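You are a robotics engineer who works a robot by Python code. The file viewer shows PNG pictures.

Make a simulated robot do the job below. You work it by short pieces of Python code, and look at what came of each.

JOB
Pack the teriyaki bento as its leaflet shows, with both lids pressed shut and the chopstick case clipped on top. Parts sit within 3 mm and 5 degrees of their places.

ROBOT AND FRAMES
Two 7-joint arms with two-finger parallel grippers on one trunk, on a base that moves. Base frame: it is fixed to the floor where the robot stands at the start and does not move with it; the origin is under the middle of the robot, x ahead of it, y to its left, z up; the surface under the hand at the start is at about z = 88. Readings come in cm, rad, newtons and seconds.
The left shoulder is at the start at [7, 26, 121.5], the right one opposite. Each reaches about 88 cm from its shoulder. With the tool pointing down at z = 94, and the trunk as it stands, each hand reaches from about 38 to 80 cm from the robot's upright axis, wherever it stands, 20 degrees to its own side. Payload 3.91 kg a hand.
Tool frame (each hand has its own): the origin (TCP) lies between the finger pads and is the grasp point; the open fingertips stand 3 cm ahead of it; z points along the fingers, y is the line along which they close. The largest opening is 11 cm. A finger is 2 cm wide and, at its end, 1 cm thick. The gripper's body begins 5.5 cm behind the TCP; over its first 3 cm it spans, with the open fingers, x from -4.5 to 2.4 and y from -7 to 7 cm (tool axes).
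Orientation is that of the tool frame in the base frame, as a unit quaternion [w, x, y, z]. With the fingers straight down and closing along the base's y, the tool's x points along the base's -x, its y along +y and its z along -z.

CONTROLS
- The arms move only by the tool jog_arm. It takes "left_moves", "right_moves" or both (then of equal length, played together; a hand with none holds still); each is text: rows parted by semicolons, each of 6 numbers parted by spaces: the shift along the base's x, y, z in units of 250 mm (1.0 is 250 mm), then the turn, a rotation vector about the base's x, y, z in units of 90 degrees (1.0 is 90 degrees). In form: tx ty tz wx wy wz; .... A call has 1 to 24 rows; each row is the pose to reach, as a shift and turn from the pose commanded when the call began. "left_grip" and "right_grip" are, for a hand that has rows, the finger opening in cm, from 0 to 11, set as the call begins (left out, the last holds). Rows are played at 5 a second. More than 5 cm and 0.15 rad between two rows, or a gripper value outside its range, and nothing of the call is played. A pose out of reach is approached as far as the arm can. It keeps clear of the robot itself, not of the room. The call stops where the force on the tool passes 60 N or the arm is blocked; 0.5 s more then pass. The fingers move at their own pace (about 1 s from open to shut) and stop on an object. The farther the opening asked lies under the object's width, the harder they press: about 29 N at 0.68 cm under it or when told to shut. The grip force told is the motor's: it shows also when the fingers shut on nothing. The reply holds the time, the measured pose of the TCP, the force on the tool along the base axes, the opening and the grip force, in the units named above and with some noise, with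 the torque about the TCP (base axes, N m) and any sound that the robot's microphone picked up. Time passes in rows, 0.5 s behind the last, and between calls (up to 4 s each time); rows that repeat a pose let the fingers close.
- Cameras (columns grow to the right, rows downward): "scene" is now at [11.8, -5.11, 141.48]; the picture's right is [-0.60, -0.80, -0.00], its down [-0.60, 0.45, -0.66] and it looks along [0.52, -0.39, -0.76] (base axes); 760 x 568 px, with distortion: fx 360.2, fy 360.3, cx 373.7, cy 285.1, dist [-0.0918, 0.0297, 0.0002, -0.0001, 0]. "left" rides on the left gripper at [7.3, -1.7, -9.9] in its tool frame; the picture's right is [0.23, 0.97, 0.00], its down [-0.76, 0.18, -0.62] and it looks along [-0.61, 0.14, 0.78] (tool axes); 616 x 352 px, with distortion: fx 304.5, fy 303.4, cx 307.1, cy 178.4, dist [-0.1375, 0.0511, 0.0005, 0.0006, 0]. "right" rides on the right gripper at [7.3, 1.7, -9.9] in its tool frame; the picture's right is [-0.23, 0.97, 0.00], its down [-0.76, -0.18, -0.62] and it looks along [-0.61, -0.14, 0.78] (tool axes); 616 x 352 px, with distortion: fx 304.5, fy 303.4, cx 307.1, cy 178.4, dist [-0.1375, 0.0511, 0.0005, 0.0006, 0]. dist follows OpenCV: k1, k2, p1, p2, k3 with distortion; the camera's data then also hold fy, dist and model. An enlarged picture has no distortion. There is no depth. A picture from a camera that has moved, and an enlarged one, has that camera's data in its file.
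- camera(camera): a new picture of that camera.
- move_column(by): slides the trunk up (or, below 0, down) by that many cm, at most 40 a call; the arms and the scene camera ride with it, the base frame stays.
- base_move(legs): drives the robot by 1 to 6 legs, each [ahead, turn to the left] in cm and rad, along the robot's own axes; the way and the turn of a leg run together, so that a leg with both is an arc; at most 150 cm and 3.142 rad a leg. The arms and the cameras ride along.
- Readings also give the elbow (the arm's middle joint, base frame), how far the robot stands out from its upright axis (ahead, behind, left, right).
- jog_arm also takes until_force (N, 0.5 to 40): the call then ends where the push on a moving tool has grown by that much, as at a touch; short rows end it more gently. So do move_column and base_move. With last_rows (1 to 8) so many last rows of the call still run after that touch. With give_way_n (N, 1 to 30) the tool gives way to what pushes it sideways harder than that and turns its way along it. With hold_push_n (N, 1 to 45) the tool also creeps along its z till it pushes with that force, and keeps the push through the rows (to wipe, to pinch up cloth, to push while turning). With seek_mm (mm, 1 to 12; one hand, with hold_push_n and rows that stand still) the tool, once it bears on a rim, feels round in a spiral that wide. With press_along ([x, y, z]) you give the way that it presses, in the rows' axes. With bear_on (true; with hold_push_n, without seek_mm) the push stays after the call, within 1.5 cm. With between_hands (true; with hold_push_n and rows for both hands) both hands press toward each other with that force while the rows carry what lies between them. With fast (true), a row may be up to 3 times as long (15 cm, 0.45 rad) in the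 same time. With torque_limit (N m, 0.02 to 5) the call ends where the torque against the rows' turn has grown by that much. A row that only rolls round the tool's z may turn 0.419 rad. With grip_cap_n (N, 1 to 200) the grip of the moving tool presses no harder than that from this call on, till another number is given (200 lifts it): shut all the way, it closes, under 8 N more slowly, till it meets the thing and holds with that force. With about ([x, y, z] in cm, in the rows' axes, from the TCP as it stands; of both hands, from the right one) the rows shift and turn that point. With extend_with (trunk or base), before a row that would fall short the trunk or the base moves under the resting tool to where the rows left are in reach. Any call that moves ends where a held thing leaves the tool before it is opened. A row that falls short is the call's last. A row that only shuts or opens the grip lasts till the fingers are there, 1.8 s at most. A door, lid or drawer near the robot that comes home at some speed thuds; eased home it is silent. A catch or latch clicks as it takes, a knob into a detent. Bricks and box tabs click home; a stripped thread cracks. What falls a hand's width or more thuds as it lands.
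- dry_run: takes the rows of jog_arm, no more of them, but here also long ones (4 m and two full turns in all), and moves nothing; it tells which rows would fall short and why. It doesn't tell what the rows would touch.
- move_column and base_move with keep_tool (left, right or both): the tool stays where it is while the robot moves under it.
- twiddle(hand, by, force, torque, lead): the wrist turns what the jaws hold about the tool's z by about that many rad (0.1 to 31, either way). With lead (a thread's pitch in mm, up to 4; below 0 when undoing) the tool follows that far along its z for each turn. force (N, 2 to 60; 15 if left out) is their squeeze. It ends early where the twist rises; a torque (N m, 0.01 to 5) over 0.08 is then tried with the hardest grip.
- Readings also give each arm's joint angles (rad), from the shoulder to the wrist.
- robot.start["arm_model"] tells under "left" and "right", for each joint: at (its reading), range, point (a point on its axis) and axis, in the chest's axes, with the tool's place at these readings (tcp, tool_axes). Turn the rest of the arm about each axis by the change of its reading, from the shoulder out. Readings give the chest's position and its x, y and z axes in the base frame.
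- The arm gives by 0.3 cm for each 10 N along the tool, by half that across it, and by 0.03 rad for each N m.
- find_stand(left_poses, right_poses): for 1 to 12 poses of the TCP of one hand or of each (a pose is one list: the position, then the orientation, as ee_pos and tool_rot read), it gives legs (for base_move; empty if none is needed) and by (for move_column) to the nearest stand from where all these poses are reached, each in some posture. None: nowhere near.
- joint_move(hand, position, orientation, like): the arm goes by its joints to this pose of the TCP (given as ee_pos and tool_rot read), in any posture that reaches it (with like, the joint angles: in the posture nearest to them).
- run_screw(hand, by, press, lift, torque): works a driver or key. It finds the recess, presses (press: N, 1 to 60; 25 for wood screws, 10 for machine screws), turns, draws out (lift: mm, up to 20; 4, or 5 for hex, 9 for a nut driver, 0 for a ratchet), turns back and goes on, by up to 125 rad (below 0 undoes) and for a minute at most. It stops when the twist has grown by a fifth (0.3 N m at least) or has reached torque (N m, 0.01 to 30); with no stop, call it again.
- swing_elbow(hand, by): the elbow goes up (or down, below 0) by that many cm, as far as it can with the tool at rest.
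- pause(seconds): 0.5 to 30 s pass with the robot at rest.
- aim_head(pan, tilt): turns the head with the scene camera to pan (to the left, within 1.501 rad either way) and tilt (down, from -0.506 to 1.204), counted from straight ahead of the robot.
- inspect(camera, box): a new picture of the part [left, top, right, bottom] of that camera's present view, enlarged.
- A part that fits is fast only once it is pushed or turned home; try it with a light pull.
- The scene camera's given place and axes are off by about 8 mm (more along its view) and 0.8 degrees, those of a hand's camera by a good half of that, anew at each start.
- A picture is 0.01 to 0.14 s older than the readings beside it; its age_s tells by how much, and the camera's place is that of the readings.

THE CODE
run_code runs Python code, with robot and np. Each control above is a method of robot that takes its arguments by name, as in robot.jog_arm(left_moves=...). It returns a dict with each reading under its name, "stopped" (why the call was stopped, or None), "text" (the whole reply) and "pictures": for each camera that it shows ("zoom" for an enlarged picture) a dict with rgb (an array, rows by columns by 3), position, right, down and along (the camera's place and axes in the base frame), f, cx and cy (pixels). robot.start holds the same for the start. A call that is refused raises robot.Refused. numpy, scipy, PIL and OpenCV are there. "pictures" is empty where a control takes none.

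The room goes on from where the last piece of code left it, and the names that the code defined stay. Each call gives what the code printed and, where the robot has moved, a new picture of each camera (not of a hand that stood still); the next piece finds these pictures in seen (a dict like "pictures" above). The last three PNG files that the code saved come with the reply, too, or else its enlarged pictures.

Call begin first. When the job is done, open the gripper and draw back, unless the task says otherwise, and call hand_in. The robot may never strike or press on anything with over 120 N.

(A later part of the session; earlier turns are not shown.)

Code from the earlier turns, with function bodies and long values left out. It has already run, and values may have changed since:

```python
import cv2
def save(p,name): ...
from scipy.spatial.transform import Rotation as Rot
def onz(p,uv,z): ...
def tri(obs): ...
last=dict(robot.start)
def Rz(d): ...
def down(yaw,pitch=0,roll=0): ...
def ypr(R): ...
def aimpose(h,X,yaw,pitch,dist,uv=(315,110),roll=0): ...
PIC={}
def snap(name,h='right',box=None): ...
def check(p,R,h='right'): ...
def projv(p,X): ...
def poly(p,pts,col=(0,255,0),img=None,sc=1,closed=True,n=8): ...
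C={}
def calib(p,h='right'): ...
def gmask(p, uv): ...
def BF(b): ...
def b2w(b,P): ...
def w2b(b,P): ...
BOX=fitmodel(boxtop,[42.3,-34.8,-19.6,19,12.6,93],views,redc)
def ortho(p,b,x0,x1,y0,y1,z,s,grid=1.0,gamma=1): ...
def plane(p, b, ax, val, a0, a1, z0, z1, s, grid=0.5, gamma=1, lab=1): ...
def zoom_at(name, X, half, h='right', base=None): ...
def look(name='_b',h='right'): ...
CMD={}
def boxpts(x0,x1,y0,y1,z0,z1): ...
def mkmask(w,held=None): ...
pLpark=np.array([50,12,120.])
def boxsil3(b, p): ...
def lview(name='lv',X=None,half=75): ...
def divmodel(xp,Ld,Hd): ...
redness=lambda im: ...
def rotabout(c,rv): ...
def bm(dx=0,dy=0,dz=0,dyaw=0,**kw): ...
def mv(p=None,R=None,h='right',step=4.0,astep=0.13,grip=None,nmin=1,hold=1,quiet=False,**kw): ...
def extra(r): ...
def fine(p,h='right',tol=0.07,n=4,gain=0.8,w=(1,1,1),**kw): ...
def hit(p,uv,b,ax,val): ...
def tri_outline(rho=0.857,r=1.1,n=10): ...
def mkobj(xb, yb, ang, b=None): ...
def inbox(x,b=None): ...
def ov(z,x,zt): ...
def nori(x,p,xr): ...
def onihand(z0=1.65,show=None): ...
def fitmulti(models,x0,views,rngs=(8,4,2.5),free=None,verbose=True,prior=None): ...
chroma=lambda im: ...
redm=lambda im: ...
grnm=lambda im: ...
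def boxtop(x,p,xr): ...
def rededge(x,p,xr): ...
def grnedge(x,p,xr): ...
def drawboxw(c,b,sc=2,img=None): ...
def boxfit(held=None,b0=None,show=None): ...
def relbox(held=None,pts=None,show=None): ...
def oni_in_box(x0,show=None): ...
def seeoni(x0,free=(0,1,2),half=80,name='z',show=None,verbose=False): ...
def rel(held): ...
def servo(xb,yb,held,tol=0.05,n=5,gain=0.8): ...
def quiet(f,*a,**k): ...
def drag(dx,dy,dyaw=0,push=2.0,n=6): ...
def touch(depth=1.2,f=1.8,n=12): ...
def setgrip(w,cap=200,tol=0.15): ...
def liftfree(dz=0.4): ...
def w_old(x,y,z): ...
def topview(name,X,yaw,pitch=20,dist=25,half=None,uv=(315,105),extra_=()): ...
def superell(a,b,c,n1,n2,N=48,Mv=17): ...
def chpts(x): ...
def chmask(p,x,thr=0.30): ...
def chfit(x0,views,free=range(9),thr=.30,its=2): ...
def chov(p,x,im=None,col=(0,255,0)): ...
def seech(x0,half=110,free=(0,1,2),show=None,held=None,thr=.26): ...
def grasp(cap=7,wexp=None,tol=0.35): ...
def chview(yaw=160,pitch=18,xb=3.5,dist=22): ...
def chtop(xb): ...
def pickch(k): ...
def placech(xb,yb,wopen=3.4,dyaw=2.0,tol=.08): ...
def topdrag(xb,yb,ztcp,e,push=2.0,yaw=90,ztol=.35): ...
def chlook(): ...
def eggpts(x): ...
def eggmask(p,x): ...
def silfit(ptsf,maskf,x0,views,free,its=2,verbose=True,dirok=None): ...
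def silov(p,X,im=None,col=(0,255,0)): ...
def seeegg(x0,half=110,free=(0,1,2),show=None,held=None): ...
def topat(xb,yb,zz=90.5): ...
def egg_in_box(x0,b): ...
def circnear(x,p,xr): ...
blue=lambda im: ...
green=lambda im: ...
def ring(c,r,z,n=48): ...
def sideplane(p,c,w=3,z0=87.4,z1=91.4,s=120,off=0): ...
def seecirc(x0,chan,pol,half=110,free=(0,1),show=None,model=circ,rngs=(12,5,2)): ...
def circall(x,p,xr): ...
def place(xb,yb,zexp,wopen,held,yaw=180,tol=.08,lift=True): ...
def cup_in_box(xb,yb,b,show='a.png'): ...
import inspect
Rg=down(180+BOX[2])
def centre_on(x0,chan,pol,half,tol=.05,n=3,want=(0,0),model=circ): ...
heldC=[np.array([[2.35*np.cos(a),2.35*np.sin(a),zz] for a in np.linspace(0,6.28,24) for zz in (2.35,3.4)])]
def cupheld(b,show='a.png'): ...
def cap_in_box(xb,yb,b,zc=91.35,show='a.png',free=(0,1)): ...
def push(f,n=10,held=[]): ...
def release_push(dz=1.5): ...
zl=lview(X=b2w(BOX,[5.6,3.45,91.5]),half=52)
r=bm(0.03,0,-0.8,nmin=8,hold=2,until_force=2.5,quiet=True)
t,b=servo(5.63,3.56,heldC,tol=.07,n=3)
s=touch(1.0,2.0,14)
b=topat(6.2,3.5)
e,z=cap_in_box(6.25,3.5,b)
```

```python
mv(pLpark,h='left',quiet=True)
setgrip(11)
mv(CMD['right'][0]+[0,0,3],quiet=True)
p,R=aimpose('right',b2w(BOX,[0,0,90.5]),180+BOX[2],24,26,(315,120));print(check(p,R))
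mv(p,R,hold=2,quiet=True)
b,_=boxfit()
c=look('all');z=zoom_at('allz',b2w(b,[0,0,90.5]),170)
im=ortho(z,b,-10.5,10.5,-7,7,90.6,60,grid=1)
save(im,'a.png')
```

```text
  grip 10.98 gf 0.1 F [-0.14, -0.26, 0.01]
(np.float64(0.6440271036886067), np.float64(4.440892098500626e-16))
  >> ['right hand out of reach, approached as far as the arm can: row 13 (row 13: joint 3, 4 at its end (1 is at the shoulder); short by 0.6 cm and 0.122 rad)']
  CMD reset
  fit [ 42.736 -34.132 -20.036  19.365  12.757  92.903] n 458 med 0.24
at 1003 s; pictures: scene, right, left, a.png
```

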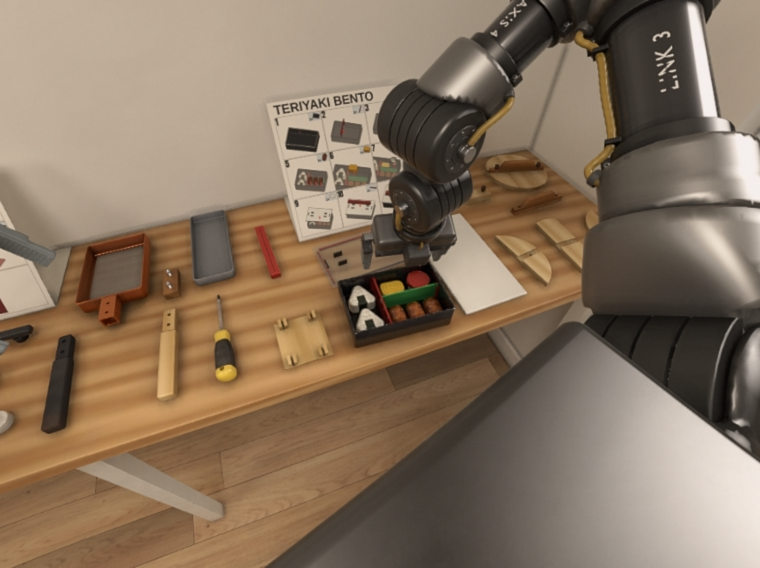

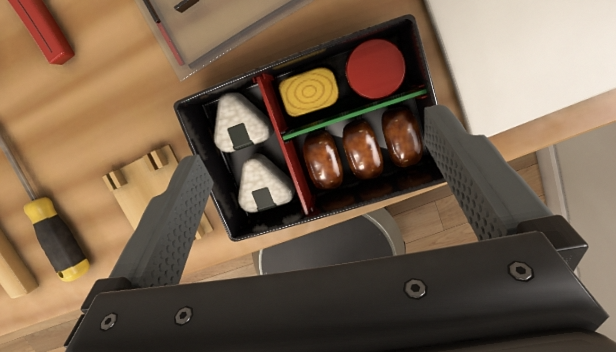

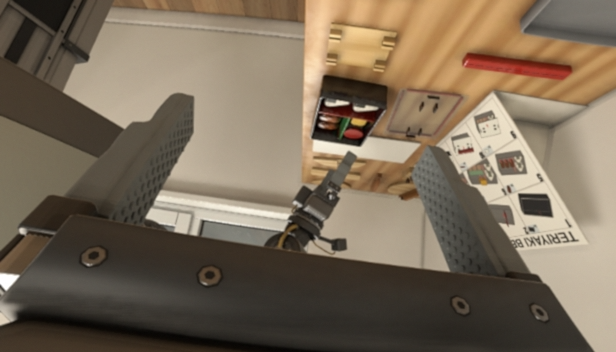

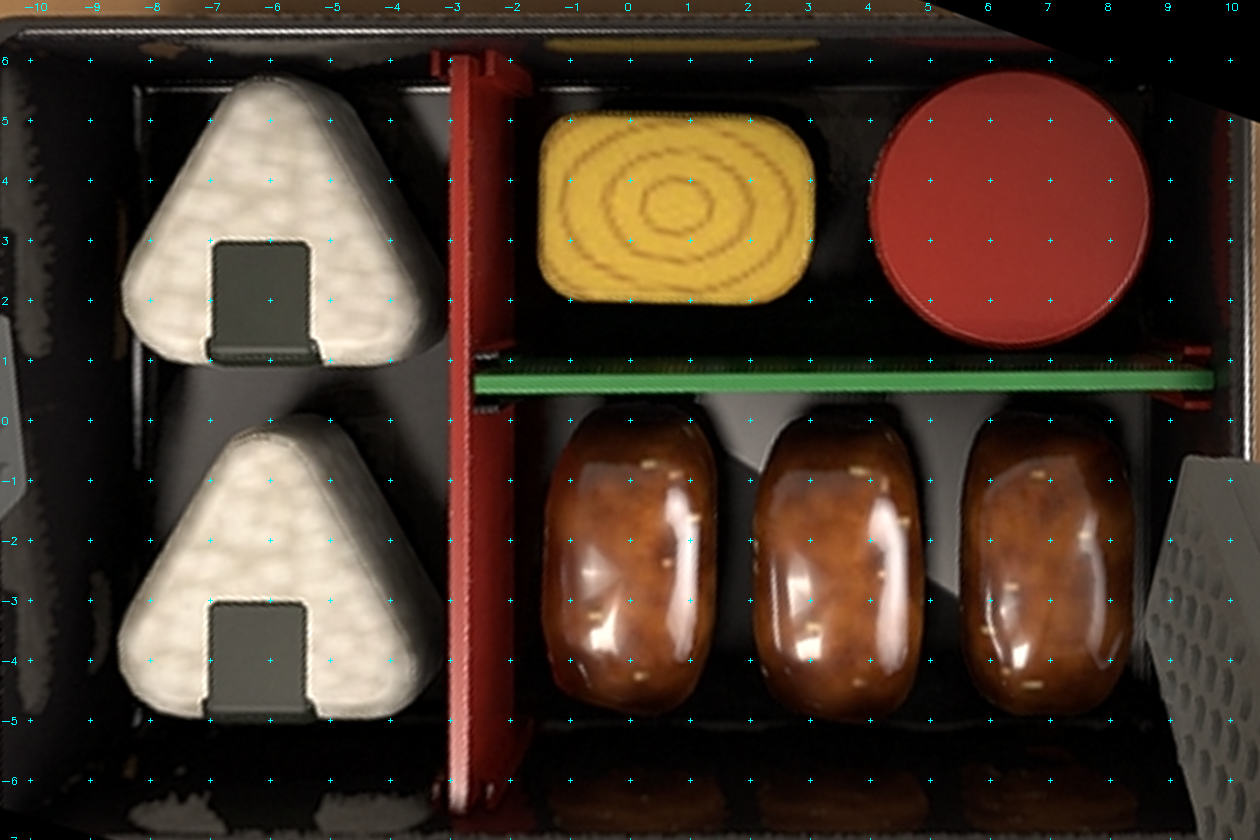

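```python
mv(b2w(BOX,[0,5,104]),down(160),quiet=True)
LID=np.array([59.6,-38.5,-14.2,19.365,12.757,88.9])
def lv(name,xl,yl,yaw,pitch,dist,uv=(315,120),zs=()):
    X=b2w(LID,[xl,yl,89])
    p,R=aimpose('right',X,yaw,pitch,dist,uv);print(name,w2b(LID,p),check(p,R))
    c=topview(name,X,yaw,pitch,dist,uv=uv)
    return c
c=lv('l0',0,0,166,15,27)
for i,bx in enumerate([[130,20,330,134],[300,0,500,114],[130,120,330,234],[300,100,500,214]]):
    C['l0z%d'%i]=calib(snap('_z',box=bx))
save(ortho(c,LID,-12,12,-8,8,88.9,50),'a.png')
```

```text
l0 [  0.439   1.273 103.888] (np.float64(0.0009486012805936533), np.float64(0.2887873941325485))
at 1006 s; pictures: scene, right, a.png
```

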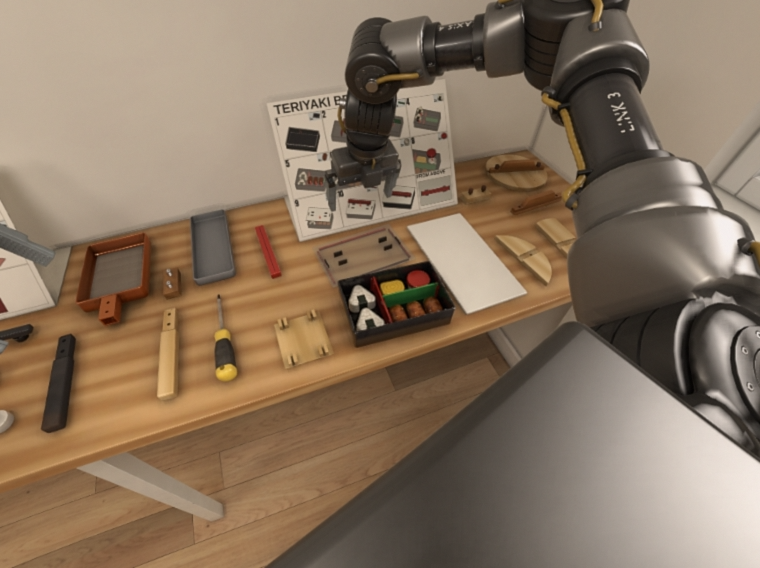

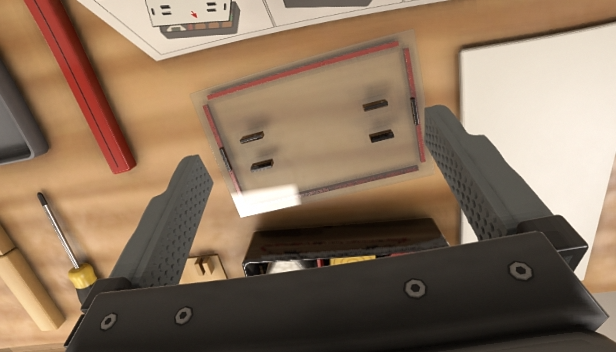

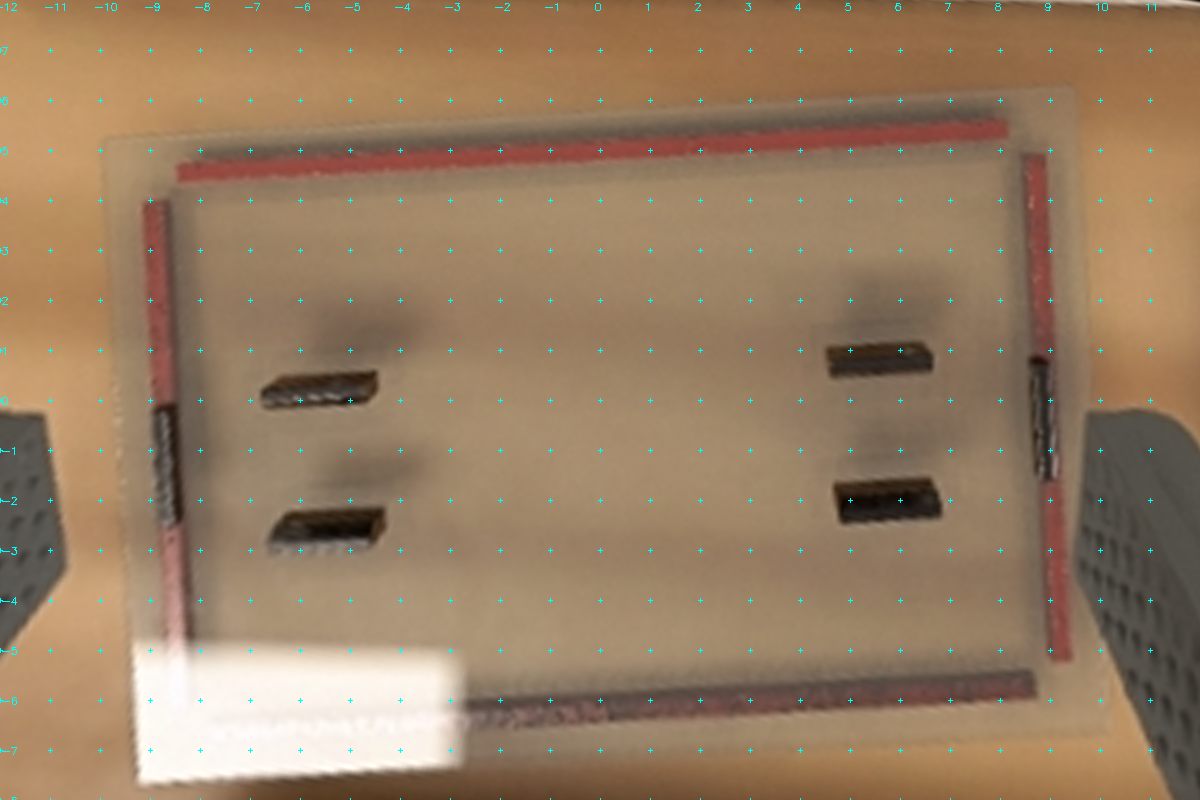

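```python
c0=b2w(LID,[0.1,-0.6,0]);LID[:2]=c0[:2];LID[2]=-11.2
mv(b2w(LID,[0,-2,105]),down(115),quiet=True)
c=lv('l1',5.5,0,79,-5,24,uv=(315,110))
zoom_at('l1z',b2w(LID,[5.5,0,89.3]),70,base=PIC['l1'])
zoom_at('l1y',b2w(LID,[-5.5,0,89.3]),55,base=PIC['l1'])
save(C['l1z']['rgb'],'a.png');save(C['l1y']['rgb'],'b.png')
```

```text
l1 [  9.56   -0.033 100.427] (np.float64(0.0013016444323263891), np.float64(0.24652595615027484))
at 1010 s; pictures: scene, right, a.png, b.png
```

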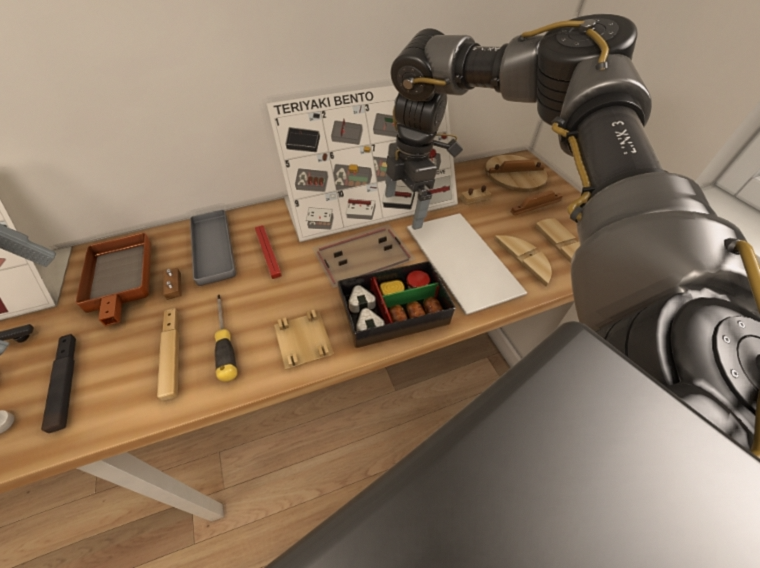

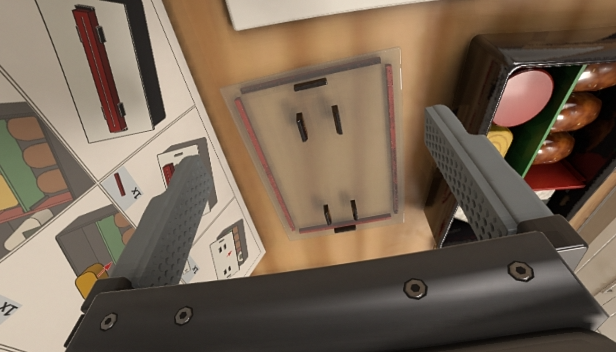

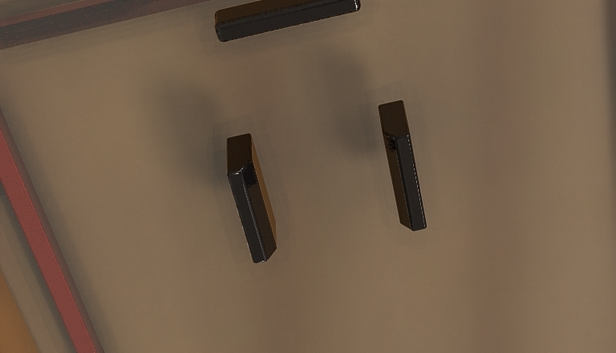

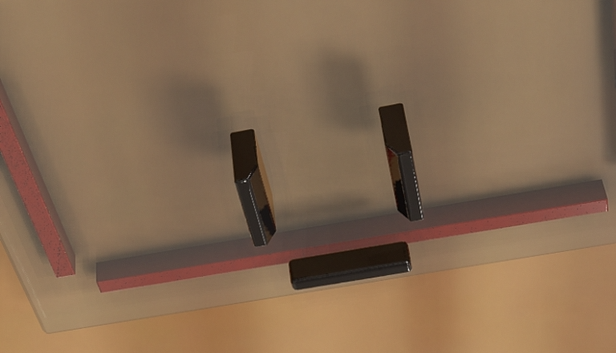

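```python
def allz(name,pts,half):
    out=[]
    for j,(xl,yl) in enumerate(pts):
        zz=zoom_at(name+'z%d'%j,b2w(LID,[xl,yl,88.9]),half,base=PIC[name]);zz['gm']=C[name]['gm'];out.append(zz)
    return out
c=lv('l2',3,0,79,20,24,uv=(315,120))
Z2=allz('l2',[(5.5,0),(-5.5,0),(7,4.5),(7,-4.5)],75)
c=lv('l3',-5,0,79,20,22,uv=(315,120))
Z3=allz('l3',[(-5.5,0),(-7,4.5),(-7,-4.5)],75)
save(ortho(C['l2'],LID,-12,12,-8,8,88.9,50),'a.png');save(ortho(C['l3'],LID,-12,12,-8,8,88.9,50),'b.png')
```

```text
l2 [  2.587  -0.199 100.977] (np.float64(0.001482469473614829), np.float64(0.14470187870300322))
l3 [-5.668 -0.036 99.   ] (np.float64(0.0016077884343123257), np.float64(0.16502072840591175))
at 1013 s; pictures: scene, right, a.png, b.png
```

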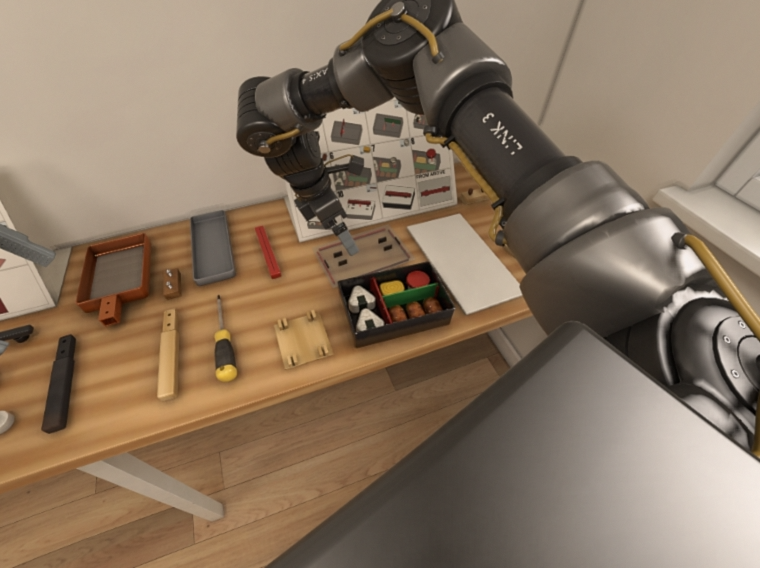

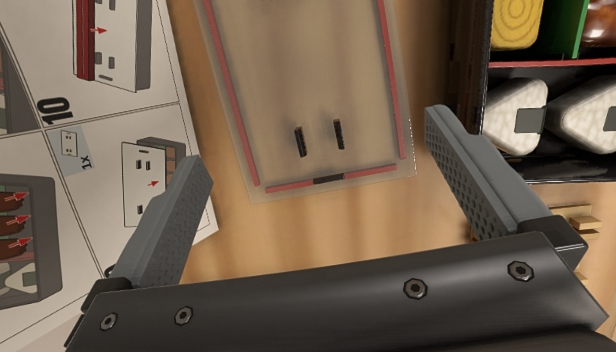

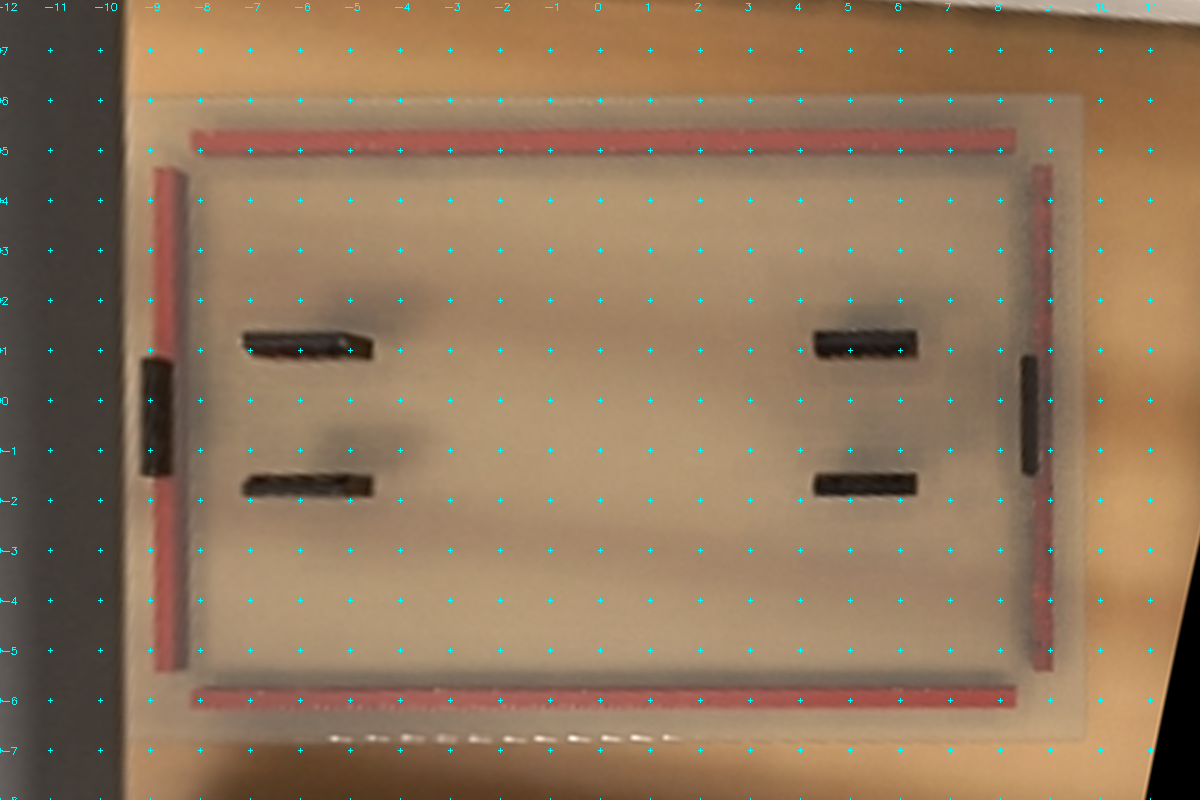

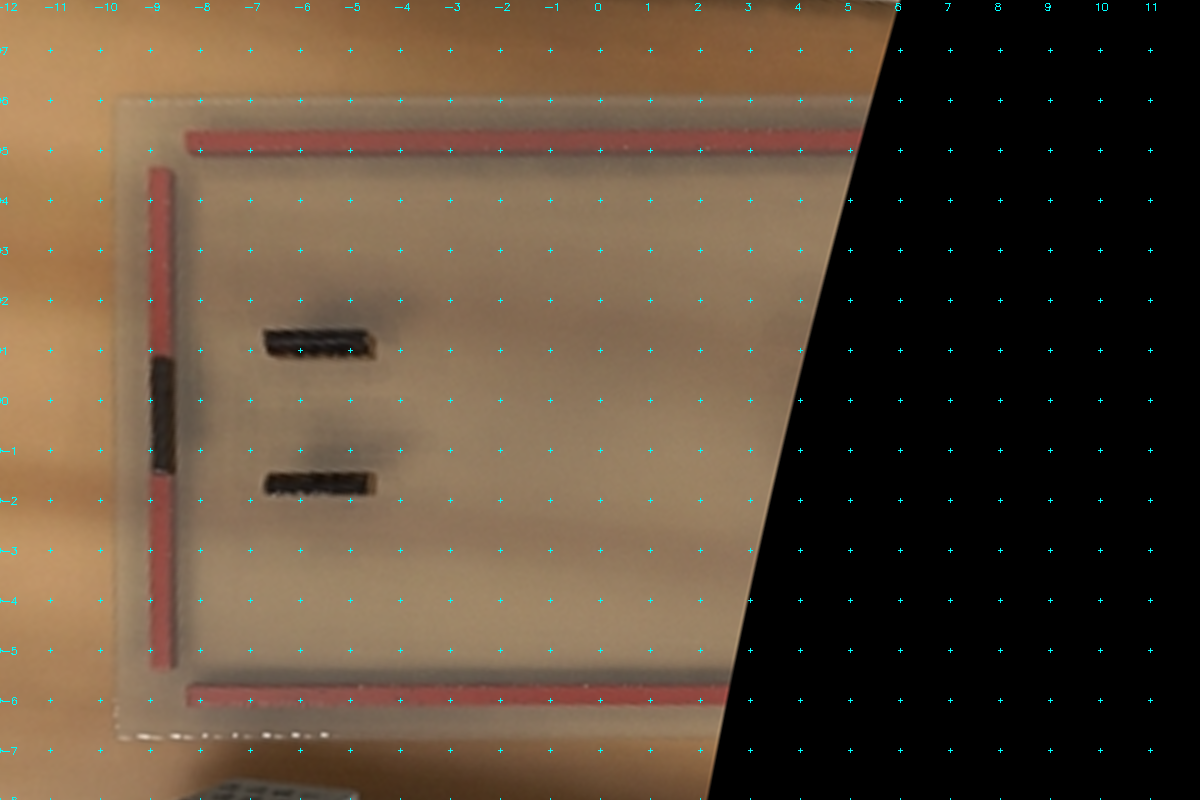

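```python
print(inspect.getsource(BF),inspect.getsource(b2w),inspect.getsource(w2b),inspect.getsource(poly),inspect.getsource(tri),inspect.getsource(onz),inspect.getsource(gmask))
redc=lambda im: im[...,0]-im[...,1]
def ribm(x,p,xr):
    # x: cx,cy,yaw,ax(outer),ay(outer),z,th
    P=[];T=[];N=[]
    for s in(-1,1):
        for o,sg in((0,1),(x[6],-1)):
            u=np.linspace(-7.8,7.8,30);P.append(np.c_[u,0*u+s*(x[4]-o),0*u+x[5]]);T.append(np.tile([1,0,0],(30,1)));N.append(np.tile([0,s*sg,0],(30,1)))
            u=np.r_[np.linspace(-4.6,-1.7,9),np.linspace(1.7,4.6,9)];P.append(np.c_[0*u+s*(x[3]-o),u,0*u+x[5]]);T.append(np.tile([0,1,0],(18,1)));N.append(np.tile([s*sg,0,0],(18,1)))
    P,T,N=map(np.concatenate,(P,T,N));o,M=BF(x)
    f=lambda Q: np.array([b2w(x,q) for q in Q]) if False else (Q*[1,1,0])@M+np.r_[x[:2],0]+Q*[0,0,1]
    return f(P),f(P+.05*T),f(P+.05*N)
c0=b2w(LID,[0,-0.33,0]);LID[:2]=c0[:2]
VL=[C['l0'],C['l1'],C['l2'],C['l3'],C['l1z'],C['l1y']]+Z2+Z3+[C['l0z%d'%i] for i in range(4)]
for v in VL: v['gm']=C['l2']['gm']
xr_=fitmulti([(ribm,redc,-1,3)],[LID[0],LID[1],LID[2],9.05,5.78,88.6,.4],VL,rngs=(3,2,1.5))
for nm,V in(('l0',[C['l0']]+[C['l0z%d'%i] for i in range(4)]),('l1',[C['l1'],C['l1z'],C['l1y']]),('l2',[C['l2']]+Z2),('l3',[C['l3']]+Z3)):
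    fitmulti([(ribm,redc,-1,3)],xr_,V,rngs=(3,2,1.5),free=[0,1,2,5])
```

```text
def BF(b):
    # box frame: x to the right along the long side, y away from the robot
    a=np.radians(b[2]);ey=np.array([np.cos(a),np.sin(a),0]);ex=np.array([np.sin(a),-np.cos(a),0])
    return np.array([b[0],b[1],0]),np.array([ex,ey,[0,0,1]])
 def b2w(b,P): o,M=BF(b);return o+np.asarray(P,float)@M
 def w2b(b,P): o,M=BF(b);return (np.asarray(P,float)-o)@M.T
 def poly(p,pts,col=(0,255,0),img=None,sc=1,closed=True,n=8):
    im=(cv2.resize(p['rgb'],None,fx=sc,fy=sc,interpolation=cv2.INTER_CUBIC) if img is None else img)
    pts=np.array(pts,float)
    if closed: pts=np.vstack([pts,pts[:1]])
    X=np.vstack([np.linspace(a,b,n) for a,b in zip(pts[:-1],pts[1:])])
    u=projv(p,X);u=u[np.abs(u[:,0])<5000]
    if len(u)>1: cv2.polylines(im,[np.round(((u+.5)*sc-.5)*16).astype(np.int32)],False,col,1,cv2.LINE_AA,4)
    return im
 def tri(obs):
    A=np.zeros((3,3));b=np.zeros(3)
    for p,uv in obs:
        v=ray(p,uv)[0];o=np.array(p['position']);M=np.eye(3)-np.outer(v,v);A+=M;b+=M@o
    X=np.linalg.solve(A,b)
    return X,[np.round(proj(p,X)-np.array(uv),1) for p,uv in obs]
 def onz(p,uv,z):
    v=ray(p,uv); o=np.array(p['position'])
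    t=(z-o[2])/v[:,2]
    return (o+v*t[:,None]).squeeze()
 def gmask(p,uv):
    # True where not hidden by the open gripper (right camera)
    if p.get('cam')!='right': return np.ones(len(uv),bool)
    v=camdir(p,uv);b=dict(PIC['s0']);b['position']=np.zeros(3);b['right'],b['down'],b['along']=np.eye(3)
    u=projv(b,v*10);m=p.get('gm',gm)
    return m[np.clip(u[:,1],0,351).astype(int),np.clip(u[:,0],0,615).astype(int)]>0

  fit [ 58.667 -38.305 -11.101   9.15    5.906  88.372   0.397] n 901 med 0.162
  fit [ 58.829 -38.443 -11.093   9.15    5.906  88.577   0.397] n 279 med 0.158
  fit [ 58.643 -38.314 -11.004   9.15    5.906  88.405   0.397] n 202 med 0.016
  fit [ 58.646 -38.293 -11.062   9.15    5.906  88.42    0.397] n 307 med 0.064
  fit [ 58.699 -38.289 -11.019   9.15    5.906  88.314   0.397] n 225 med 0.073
at 1013 s; pictures: none, as the robot has not moved
```

```python
LID=np.array([58.66,-38.30,-11.05,19.365,12.757,88.4])
a=ortho(Z2[0],LID,3,10.5,-3,3,88.7,110,grid=.5,gamma=.7)
b_=ortho(Z3[0],LID,-10.5,-3,-3,3,88.7,110,grid=.5,gamma=.7)
save(np.vstack([a,b_]),'a.png')
print(w2b(LID,Z2[0]['position']),w2b(LID,Z3[0]['position']),w2b(LID,C['l1y']['position']),w2b(LID,C['l0']['position']))
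save(np.vstack([plane(C['l1y'],LID,0,-4.5,-2.5,2.5,88,91,180,gamma=.6),plane(C['l1z'],LID,0,6.5,-2.5,2.5,88,91,180,gamma=.6)]),'b.png')
```

```text
[  6.935  -1.53  112.43 ] [ -1.258  -1.458 110.349] [ 18.439  -1.436 109.004] [  2.485   7.197 115.032]
at 1013 s; pictures: a.png, b.png
```

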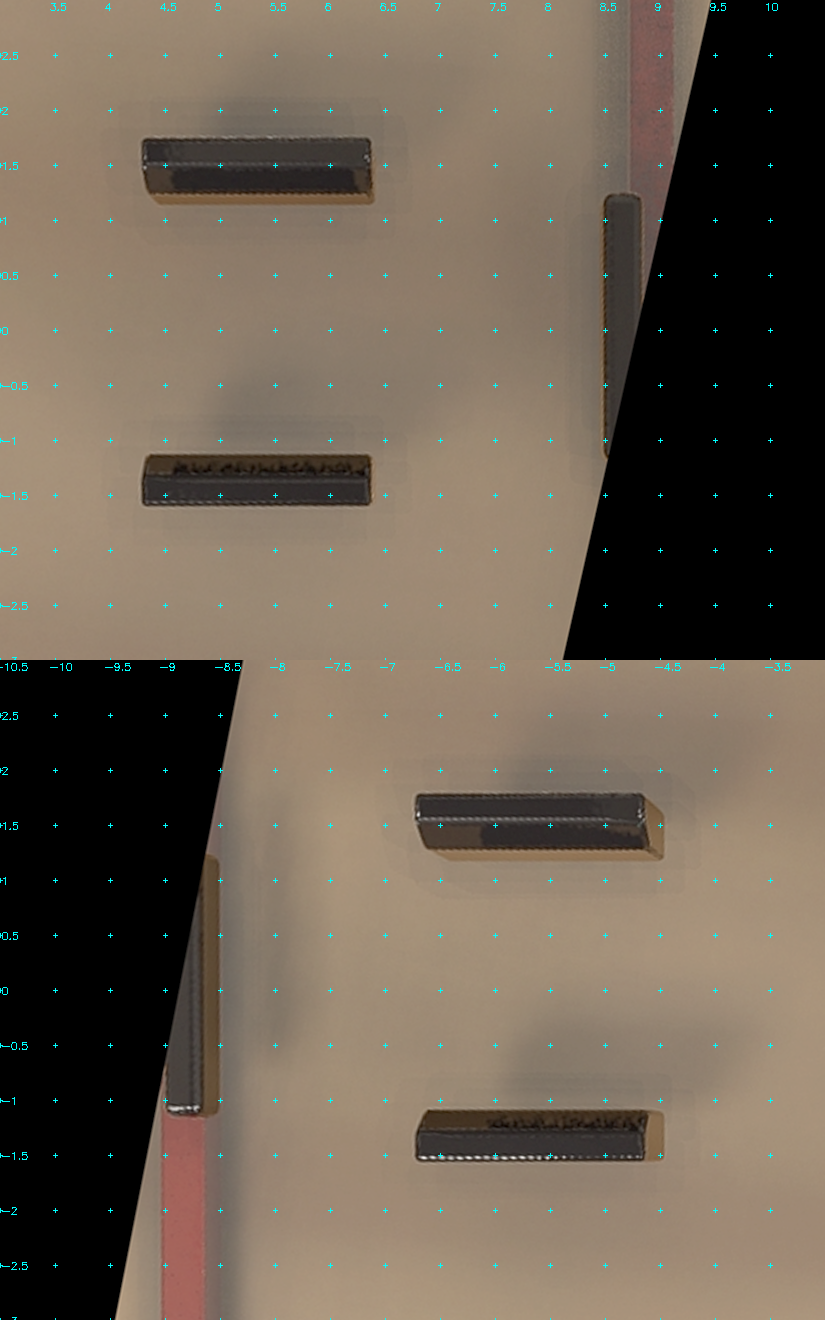

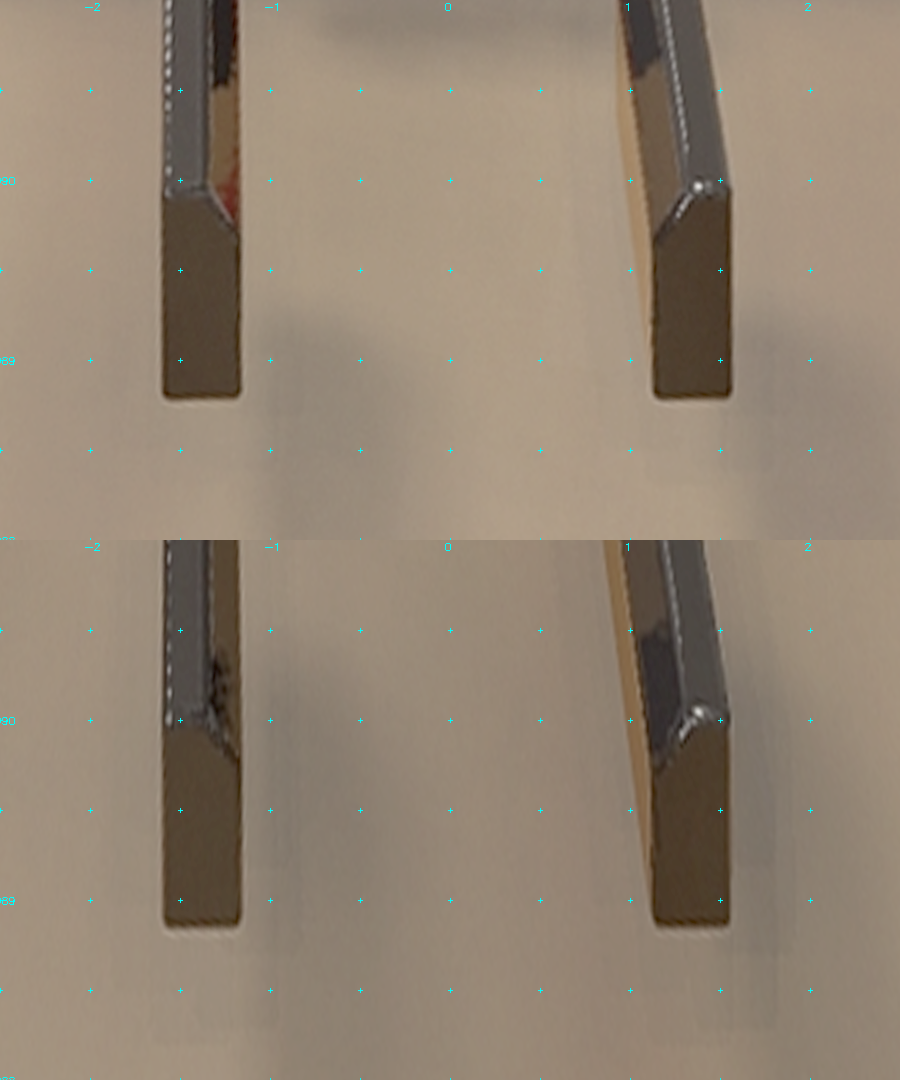

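```python
RIB=[9.15,5.906,.397]
def lidfit(held=None,x0=None,show=None,free=[0,1,2,5],rngs=(5,3,1.5)):
    x0=LID if x0 is None else x0
    c=look('lf');c['gm']=mkmask(last['right_grip_width'],held);V=[c]
    for bx in [[0,0,308,176],[308,0,616,176],[0,140,308,316],[308,140,616,316],[154,0,462,176]]:
        z=calib(snap('_z',box=bx));z['gm']=c['gm'];V.append(z)
    x=fitmulti([(ribm,redc,-1,3)],[x0[0],x0[1],x0[2],RIB[0],RIB[1],x0[5],RIB[2]],V,rngs=rngs,free=free)
    l=np.array([x[0],x[1],x[2],19.365,12.757,x[5]]);pt,Rt=c['tool']
    print('  tcp in lid',w2b(l,pt)-[0,0,l[5]],'yaw',(ypr(Rt)[0]-90-l[2]).round(2))
    return l,pt,Rt,V
Rl=down(90+LID[2])
print(check(b2w(LID,[5.45,0,92]),Rl),check(b2w(BOX,[5.45,0,96.5]),down(90+BOX[2])))
mv(b2w(LID,[0,0,101]),Rl,quiet=True)
setgrip(4.2)
mv(b2w(LID,[5.45,0,96]),Rl,hold=2,nmin=4)
l,pt,Rt,V=lidfit()
```

```text
(np.float64(0.000993536552100155), np.float64(0.29748654580924394)) (np.float64(0.0015729621144211132), np.float64(0.2235523791244005))
  grip 4.18 gf 0.1 F [0.07, -0.04, -0.14]
t 1018 p [ 57.65  -43.611  95.856] box [ 3.665 17.323 95.856] ypr [79.152 -0.09  -0.001] e [ 0.035  0.038 -0.144] F [-0.1, 0.03, 0.31] T [-0.02, 0.0, -0.03] w 4.18 gf 0.1
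  fit [ 58.729 -38.494 -11.106   9.15    5.906  88.317   0.397] n 256 med 0.05
  tcp in lid [ 5.23  -0.073  7.538] yaw 0.26
at 1018 s; pictures: scene, right, 2412_zoom.png, 2413_zoom.png, 2414_zoom.png
```

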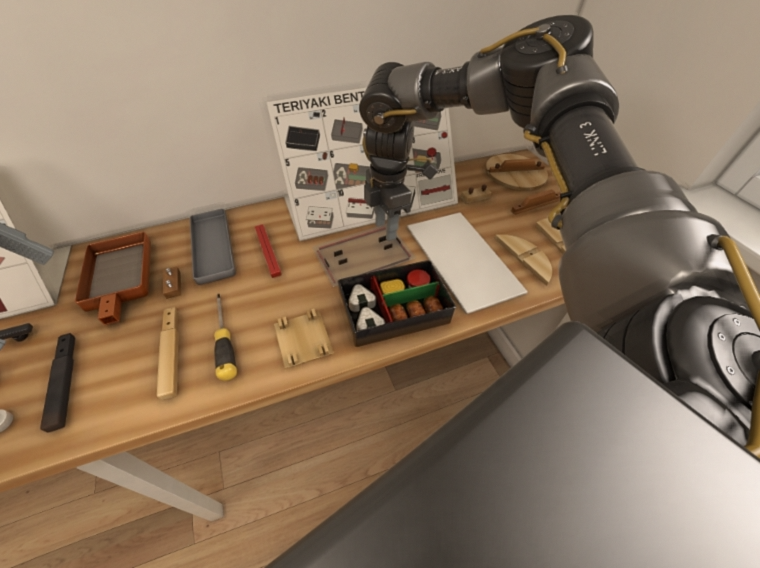

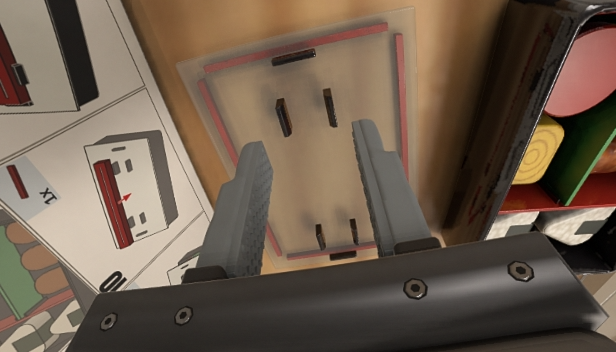

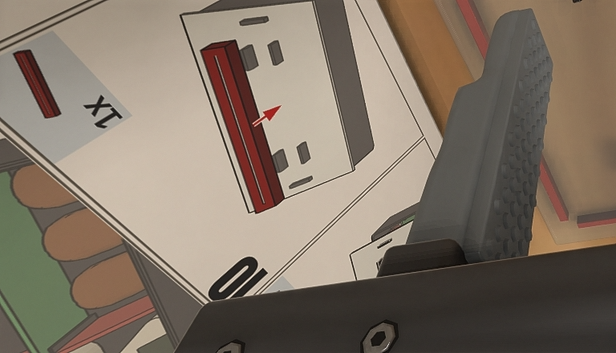

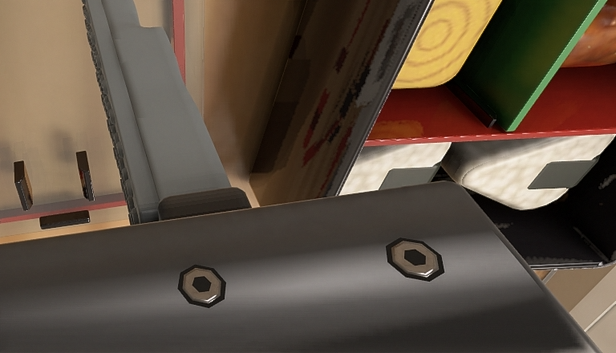

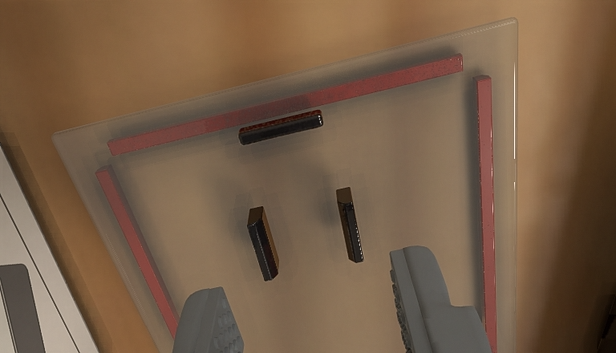

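```python
def ribfar(x,p,xr):
    X,Xt,Xo=ribm(x,p,xr);Xr,_,Xor=ribm(xr,p,xr)
    far=((np.array(p['position'])-Xr)*(Xor-Xr)).sum(1)<0
    return X[far],Xt[far],Xo[far]
xr2=fitmulti([(ribfar,redc,-1,3)],xr_,VL,rngs=(3,2,1.5))
def lidfit(held=None,x0=None,show=None,free=[0,1,2,5],rngs=(5,3,1.5)):
    x0=LID if x0 is None else x0
    c=look('lf');c['gm']=mkmask(last['right_grip_width'],held);V=[c]
    for bx in [[120,0,320,114],[280,0,480,114],[120,100,320,214],[280,100,480,214],[210,170,410,284]]:
        z=calib(snap('_z',box=bx));z['gm']=c['gm'];V.append(z)
    x=fitmulti([(ribfar,redc,-1,3)],[x0[0],x0[1],x0[2],RIB[0],RIB[1],x0[5],RIB[2]],V,rngs=rngs,free=free)
    l=np.array([x[0],x[1],x[2],19.365,12.757,x[5]]);pt,Rt=c['tool']
    print('  tcp in lid',w2b(l,pt)-[0,0,l[5]],'yaw',(ypr(Rt)[0]-90-l[2]).round(2))
    return l,pt,Rt,V
l,pt,Rt,V=lidfit()
r=mv(b2w(LID,[5.55,0.05,92.8]),Rz(-0.2)@Rl,nmin=10,hold=2,until_force=3);assert not r['stopped']
l,pt,Rt,V=lidfit()
```

```text
fit [ 58.659 -38.309 -11.107   9.138   5.896  88.412   0.202] n 470 med 0.091
  fit [ 58.727 -38.489 -11.092   9.15    5.906  88.313   0.397] n 81 med 0.061
  tcp in lid [ 5.233 -0.071  7.543] yaw 0.24
t 1020 p [ 57.642 -43.776  92.722] box [ 3.823 17.372 92.722] ypr [79.197 -0.168 -0.04 ] e [-0.003 -0.019 -0.078] F [0.03, -0.23, -0.47] T [-0.01, 0.01, 0.02] w 4.18 gf 0.0
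  fit [ 52.426  21.638 -11.086   9.15    5.906  31.154   0.397] n 8 med 0.058
  tcp in lid [63.191 17.697 61.568] yaw 0.28
at 1020 s; pictures: scene, right, 2427_zoom.png, 2428_zoom.png, 2429_zoom.png
```

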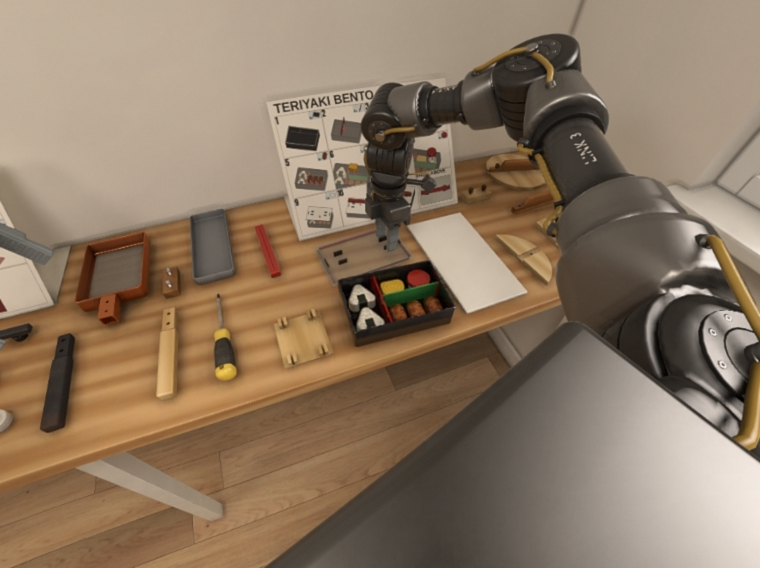

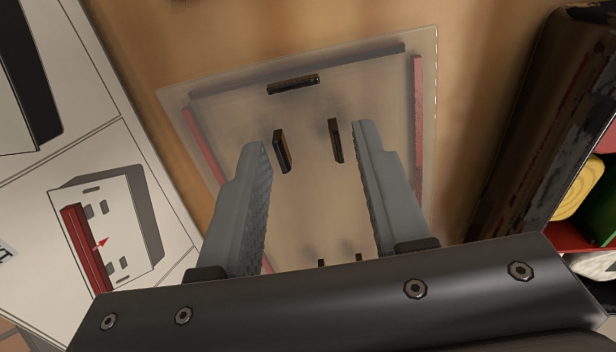

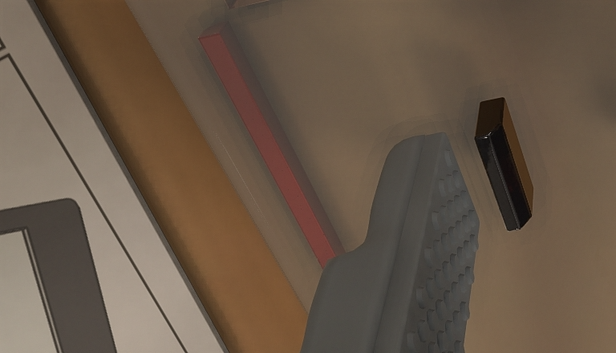

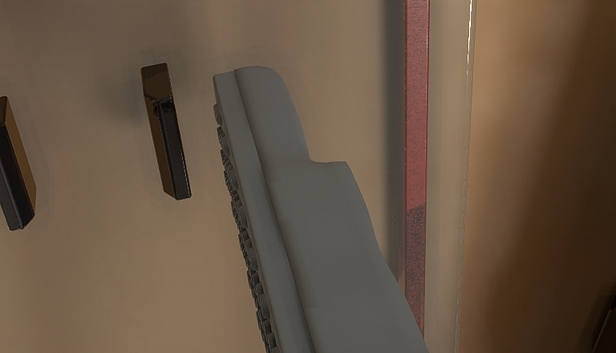

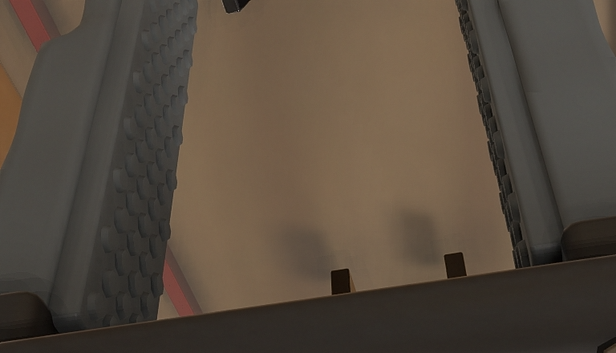

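```python
from scipy.spatial import ConvexHull
lum=lambda im: im.mean(-1)
def lidT(x):
    # x: cx,cy,yaw,z(plate top),pitch(about lid y),roll(about lid x)
    o,M=BF(x);return np.array([x[0],x[1],x[3]]),(M.T@Rot.from_euler('yx',[x[4],x[5]],degrees=True).as_matrix())
def lidparts(g):
    x0,x1,y0,y1,h,s0,s1,sw,sh=g;out=[]
    for sx in(-1,1):
        for sy in(-1,1):
            out.append(np.array([[sx*a,sy*b_,c_] for a in(x0,x1) for b_,c_ in((y0,0),(y1,0),(y1,h),(y0+.2,h),(y0,h-.28))]))
        out.append(boxpts(sx*s0,sx*s1,-sw,sw,0,sh))
    return out
LG=[4.45,6.45,1.15,1.57,1.17,8.5,8.9,1.2,.45]
def clipm(x,p,xr):
    g=x[6:15] if len(x)>6 else LG;gr=xr[6:15] if len(xr)>6 else LG
    o,R=lidT(x);orr,Rr=lidT(xr);A=[];B=[];Cc=[]
    for P,Pr in zip(lidparts(g),lidparts(gr)):
        W=o+P@R.T;Wr=orr+Pr@Rr.T
        d=(Wr-np.array(p['position']))@np.array([p['right'],p['down'],p['along']]).T
        if (d[:,2]<1).any(): continue
        h=ConvexHull(d[:,:2]/d[:,2:]).vertices
        for i,j in zip(h,np.roll(h,-1)):
            L=np.linalg.norm(Pr[i]-Pr[j])
            if L<.38: continue
            n=max(1,int(L/.25));s=np.linspace(.17/L,1-.17/L,n) if n>1 else np.array([.5])
            X=W[i]+s[:,None]*(W[j]-W[i]);A.append(X);B.append(X+.05*(W[j]-W[i])/L);Cc.append(X+.1*(X-W.mean(0)))
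    if not A: return np.zeros((0,3)),np.zeros((0,3)),np.zeros((0,3))
    return np.concatenate(A),np.concatenate(B),np.concatenate(Cc)
def rib6(x,p,xr):
    dz=x[15] if len(x)>15 else RIBZ
    P=[];T=[];N=[]
    for s in(-1,1):
        u=np.linspace(-7.8,7.8,40);P.append(np.c_[u,0*u+s*5.9,0*u+dz]);T.append(np.tile([1,0,0],(40,1)));N.append(np.tile([0,s,0],(40,1)))
        u=np.r_[np.linspace(-4.6,-1.7,9),np.linspace(1.7,4.6,9)]
        for a,sg in((9.14,1),(8.74,-1)):
            P.append(np.c_[0*u+s*a,u,0*u+dz]);T.append(np.tile([0,1,0],(18,1)));N.append(np.tile([s*sg,0,0],(18,1)))
    P,T,N=map(np.concatenate,(P,T,N));o,R=lidT(x);orr,Rr=lidT(xr)
    far=((np.array(p['position'])-(orr+P@Rr.T))*(N@Rr.T)).sum(1)<0
    f=lambda Q:(o+Q@R.T)[far]
    return f(P),f(P+.05*T),f(P+.05*N)
RIBZ=-0.35
LM=[(clipm,lum,1,4),(rib6,redc,-1,3)]
x0=np.r_[58.66,-38.3,-11.08,88.76,0,0,LG,-.35]
xl=fitmulti(LM,x0,VL,rngs=(3,2,1.5),free=[0,1,2,3]+list(range(6,16)))
for nm,V_ in(('l1',[C['l1'],C['l1z'],C['l1y']]),('l2',[C['l2']]+Z2)):
    fitmulti(LM,xl,V_,rngs=(3,2,1.5),free=[0,1,2,3])
```

```text
fit [ 58.693 -38.304 -11.144  88.725   0.      0.      4.587   6.382   1.171   1.613   0.815   8.493   8.801   1.128   0.513  -0.348] n 1417 med 0.248
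  fit [ 58.663 -38.348 -11.024  88.79    0.      0.      4.587   6.382   1.171   1.613   0.815   8.493   8.801   1.128   0.513  -0.348] n 354 med 0.225
  fit [ 58.681 -38.299 -11.042  88.727   0.      0.      4.587   6.382   1.171   1.613   0.815   8.493   8.801   1.128   0.513  -0.348] n 477 med 0.236
at 1020 s; pictures: none, as the robot has not moved
```

```python
LG=[4.47,6.45,1.15,1.58,1.15,8.5,8.85,1.18,.5]
def lidviews(held=None):
    c=look('lf');c['gm']=mkmask(last['right_grip_width'],held);V=[c]
    for bx in [[130,30,330,144],[280,10,480,124],[220,80,400,183],[300,100,480,203],[240,200,400,291]]:
        z=calib(snap('_z',box=bx));z['gm']=c['gm'];V.append(z)
    return V
def drawlid(p,x,sc=2,img=None):
    o,R=lidT(x);im=cv2.resize(p['rgb'],None,fx=sc,fy=sc,interpolation=cv2.INTER_CUBIC) if img is None else img
    for P in lidparts(LG):
        W=o+P@R.T;u=projv(p,W);h=ConvexHull(u).vertices;poly(p,W[h],img=im,sc=sc,n=2)
    for a,b_,c_ in((9.68,6.38,0),(9.14,5.9,RIBZ)):
        poly(p,o+np.array([[-a,-b_,c_],[a,-b_,c_],[a,b_,c_],[-a,b_,c_]])@R.T,img=im,sc=sc,n=40,col=(0,255,255))
    return im
def lid6(V,x0,free=(0,1,2,3),rngs=(5,3,1.5)):
    x=fitmulti(LM,x0,V,rngs=rngs,free=list(free),prior=np.array([1,1,2,.15,2,2])[list(free)])
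    o,R=lidT(x);pt,Rt=V[0]['tool'];print('  tcp in lid',R.T@(pt-o),'yaw',(ypr(Rt)[0]-90-x[2]).round(2));return x
V=lidviews()
x6=lid6(V,np.array([58.7,-38.45,-11.08,88.72,0,0]))
save(drawlid(V[1],x6),'a.png');save(drawlid(V[2],x6),'b.png');save(drawlid(V[3],x6),'c.png')
```

```text
fit [ 58.771 -38.34  -11.017  88.745   0.      0.   ] n 243 med 0.24
  tcp in lid [ 5.551 -0.069  3.977] yaw 0.21
at 1020 s; pictures: a.png, b.png, c.png
```

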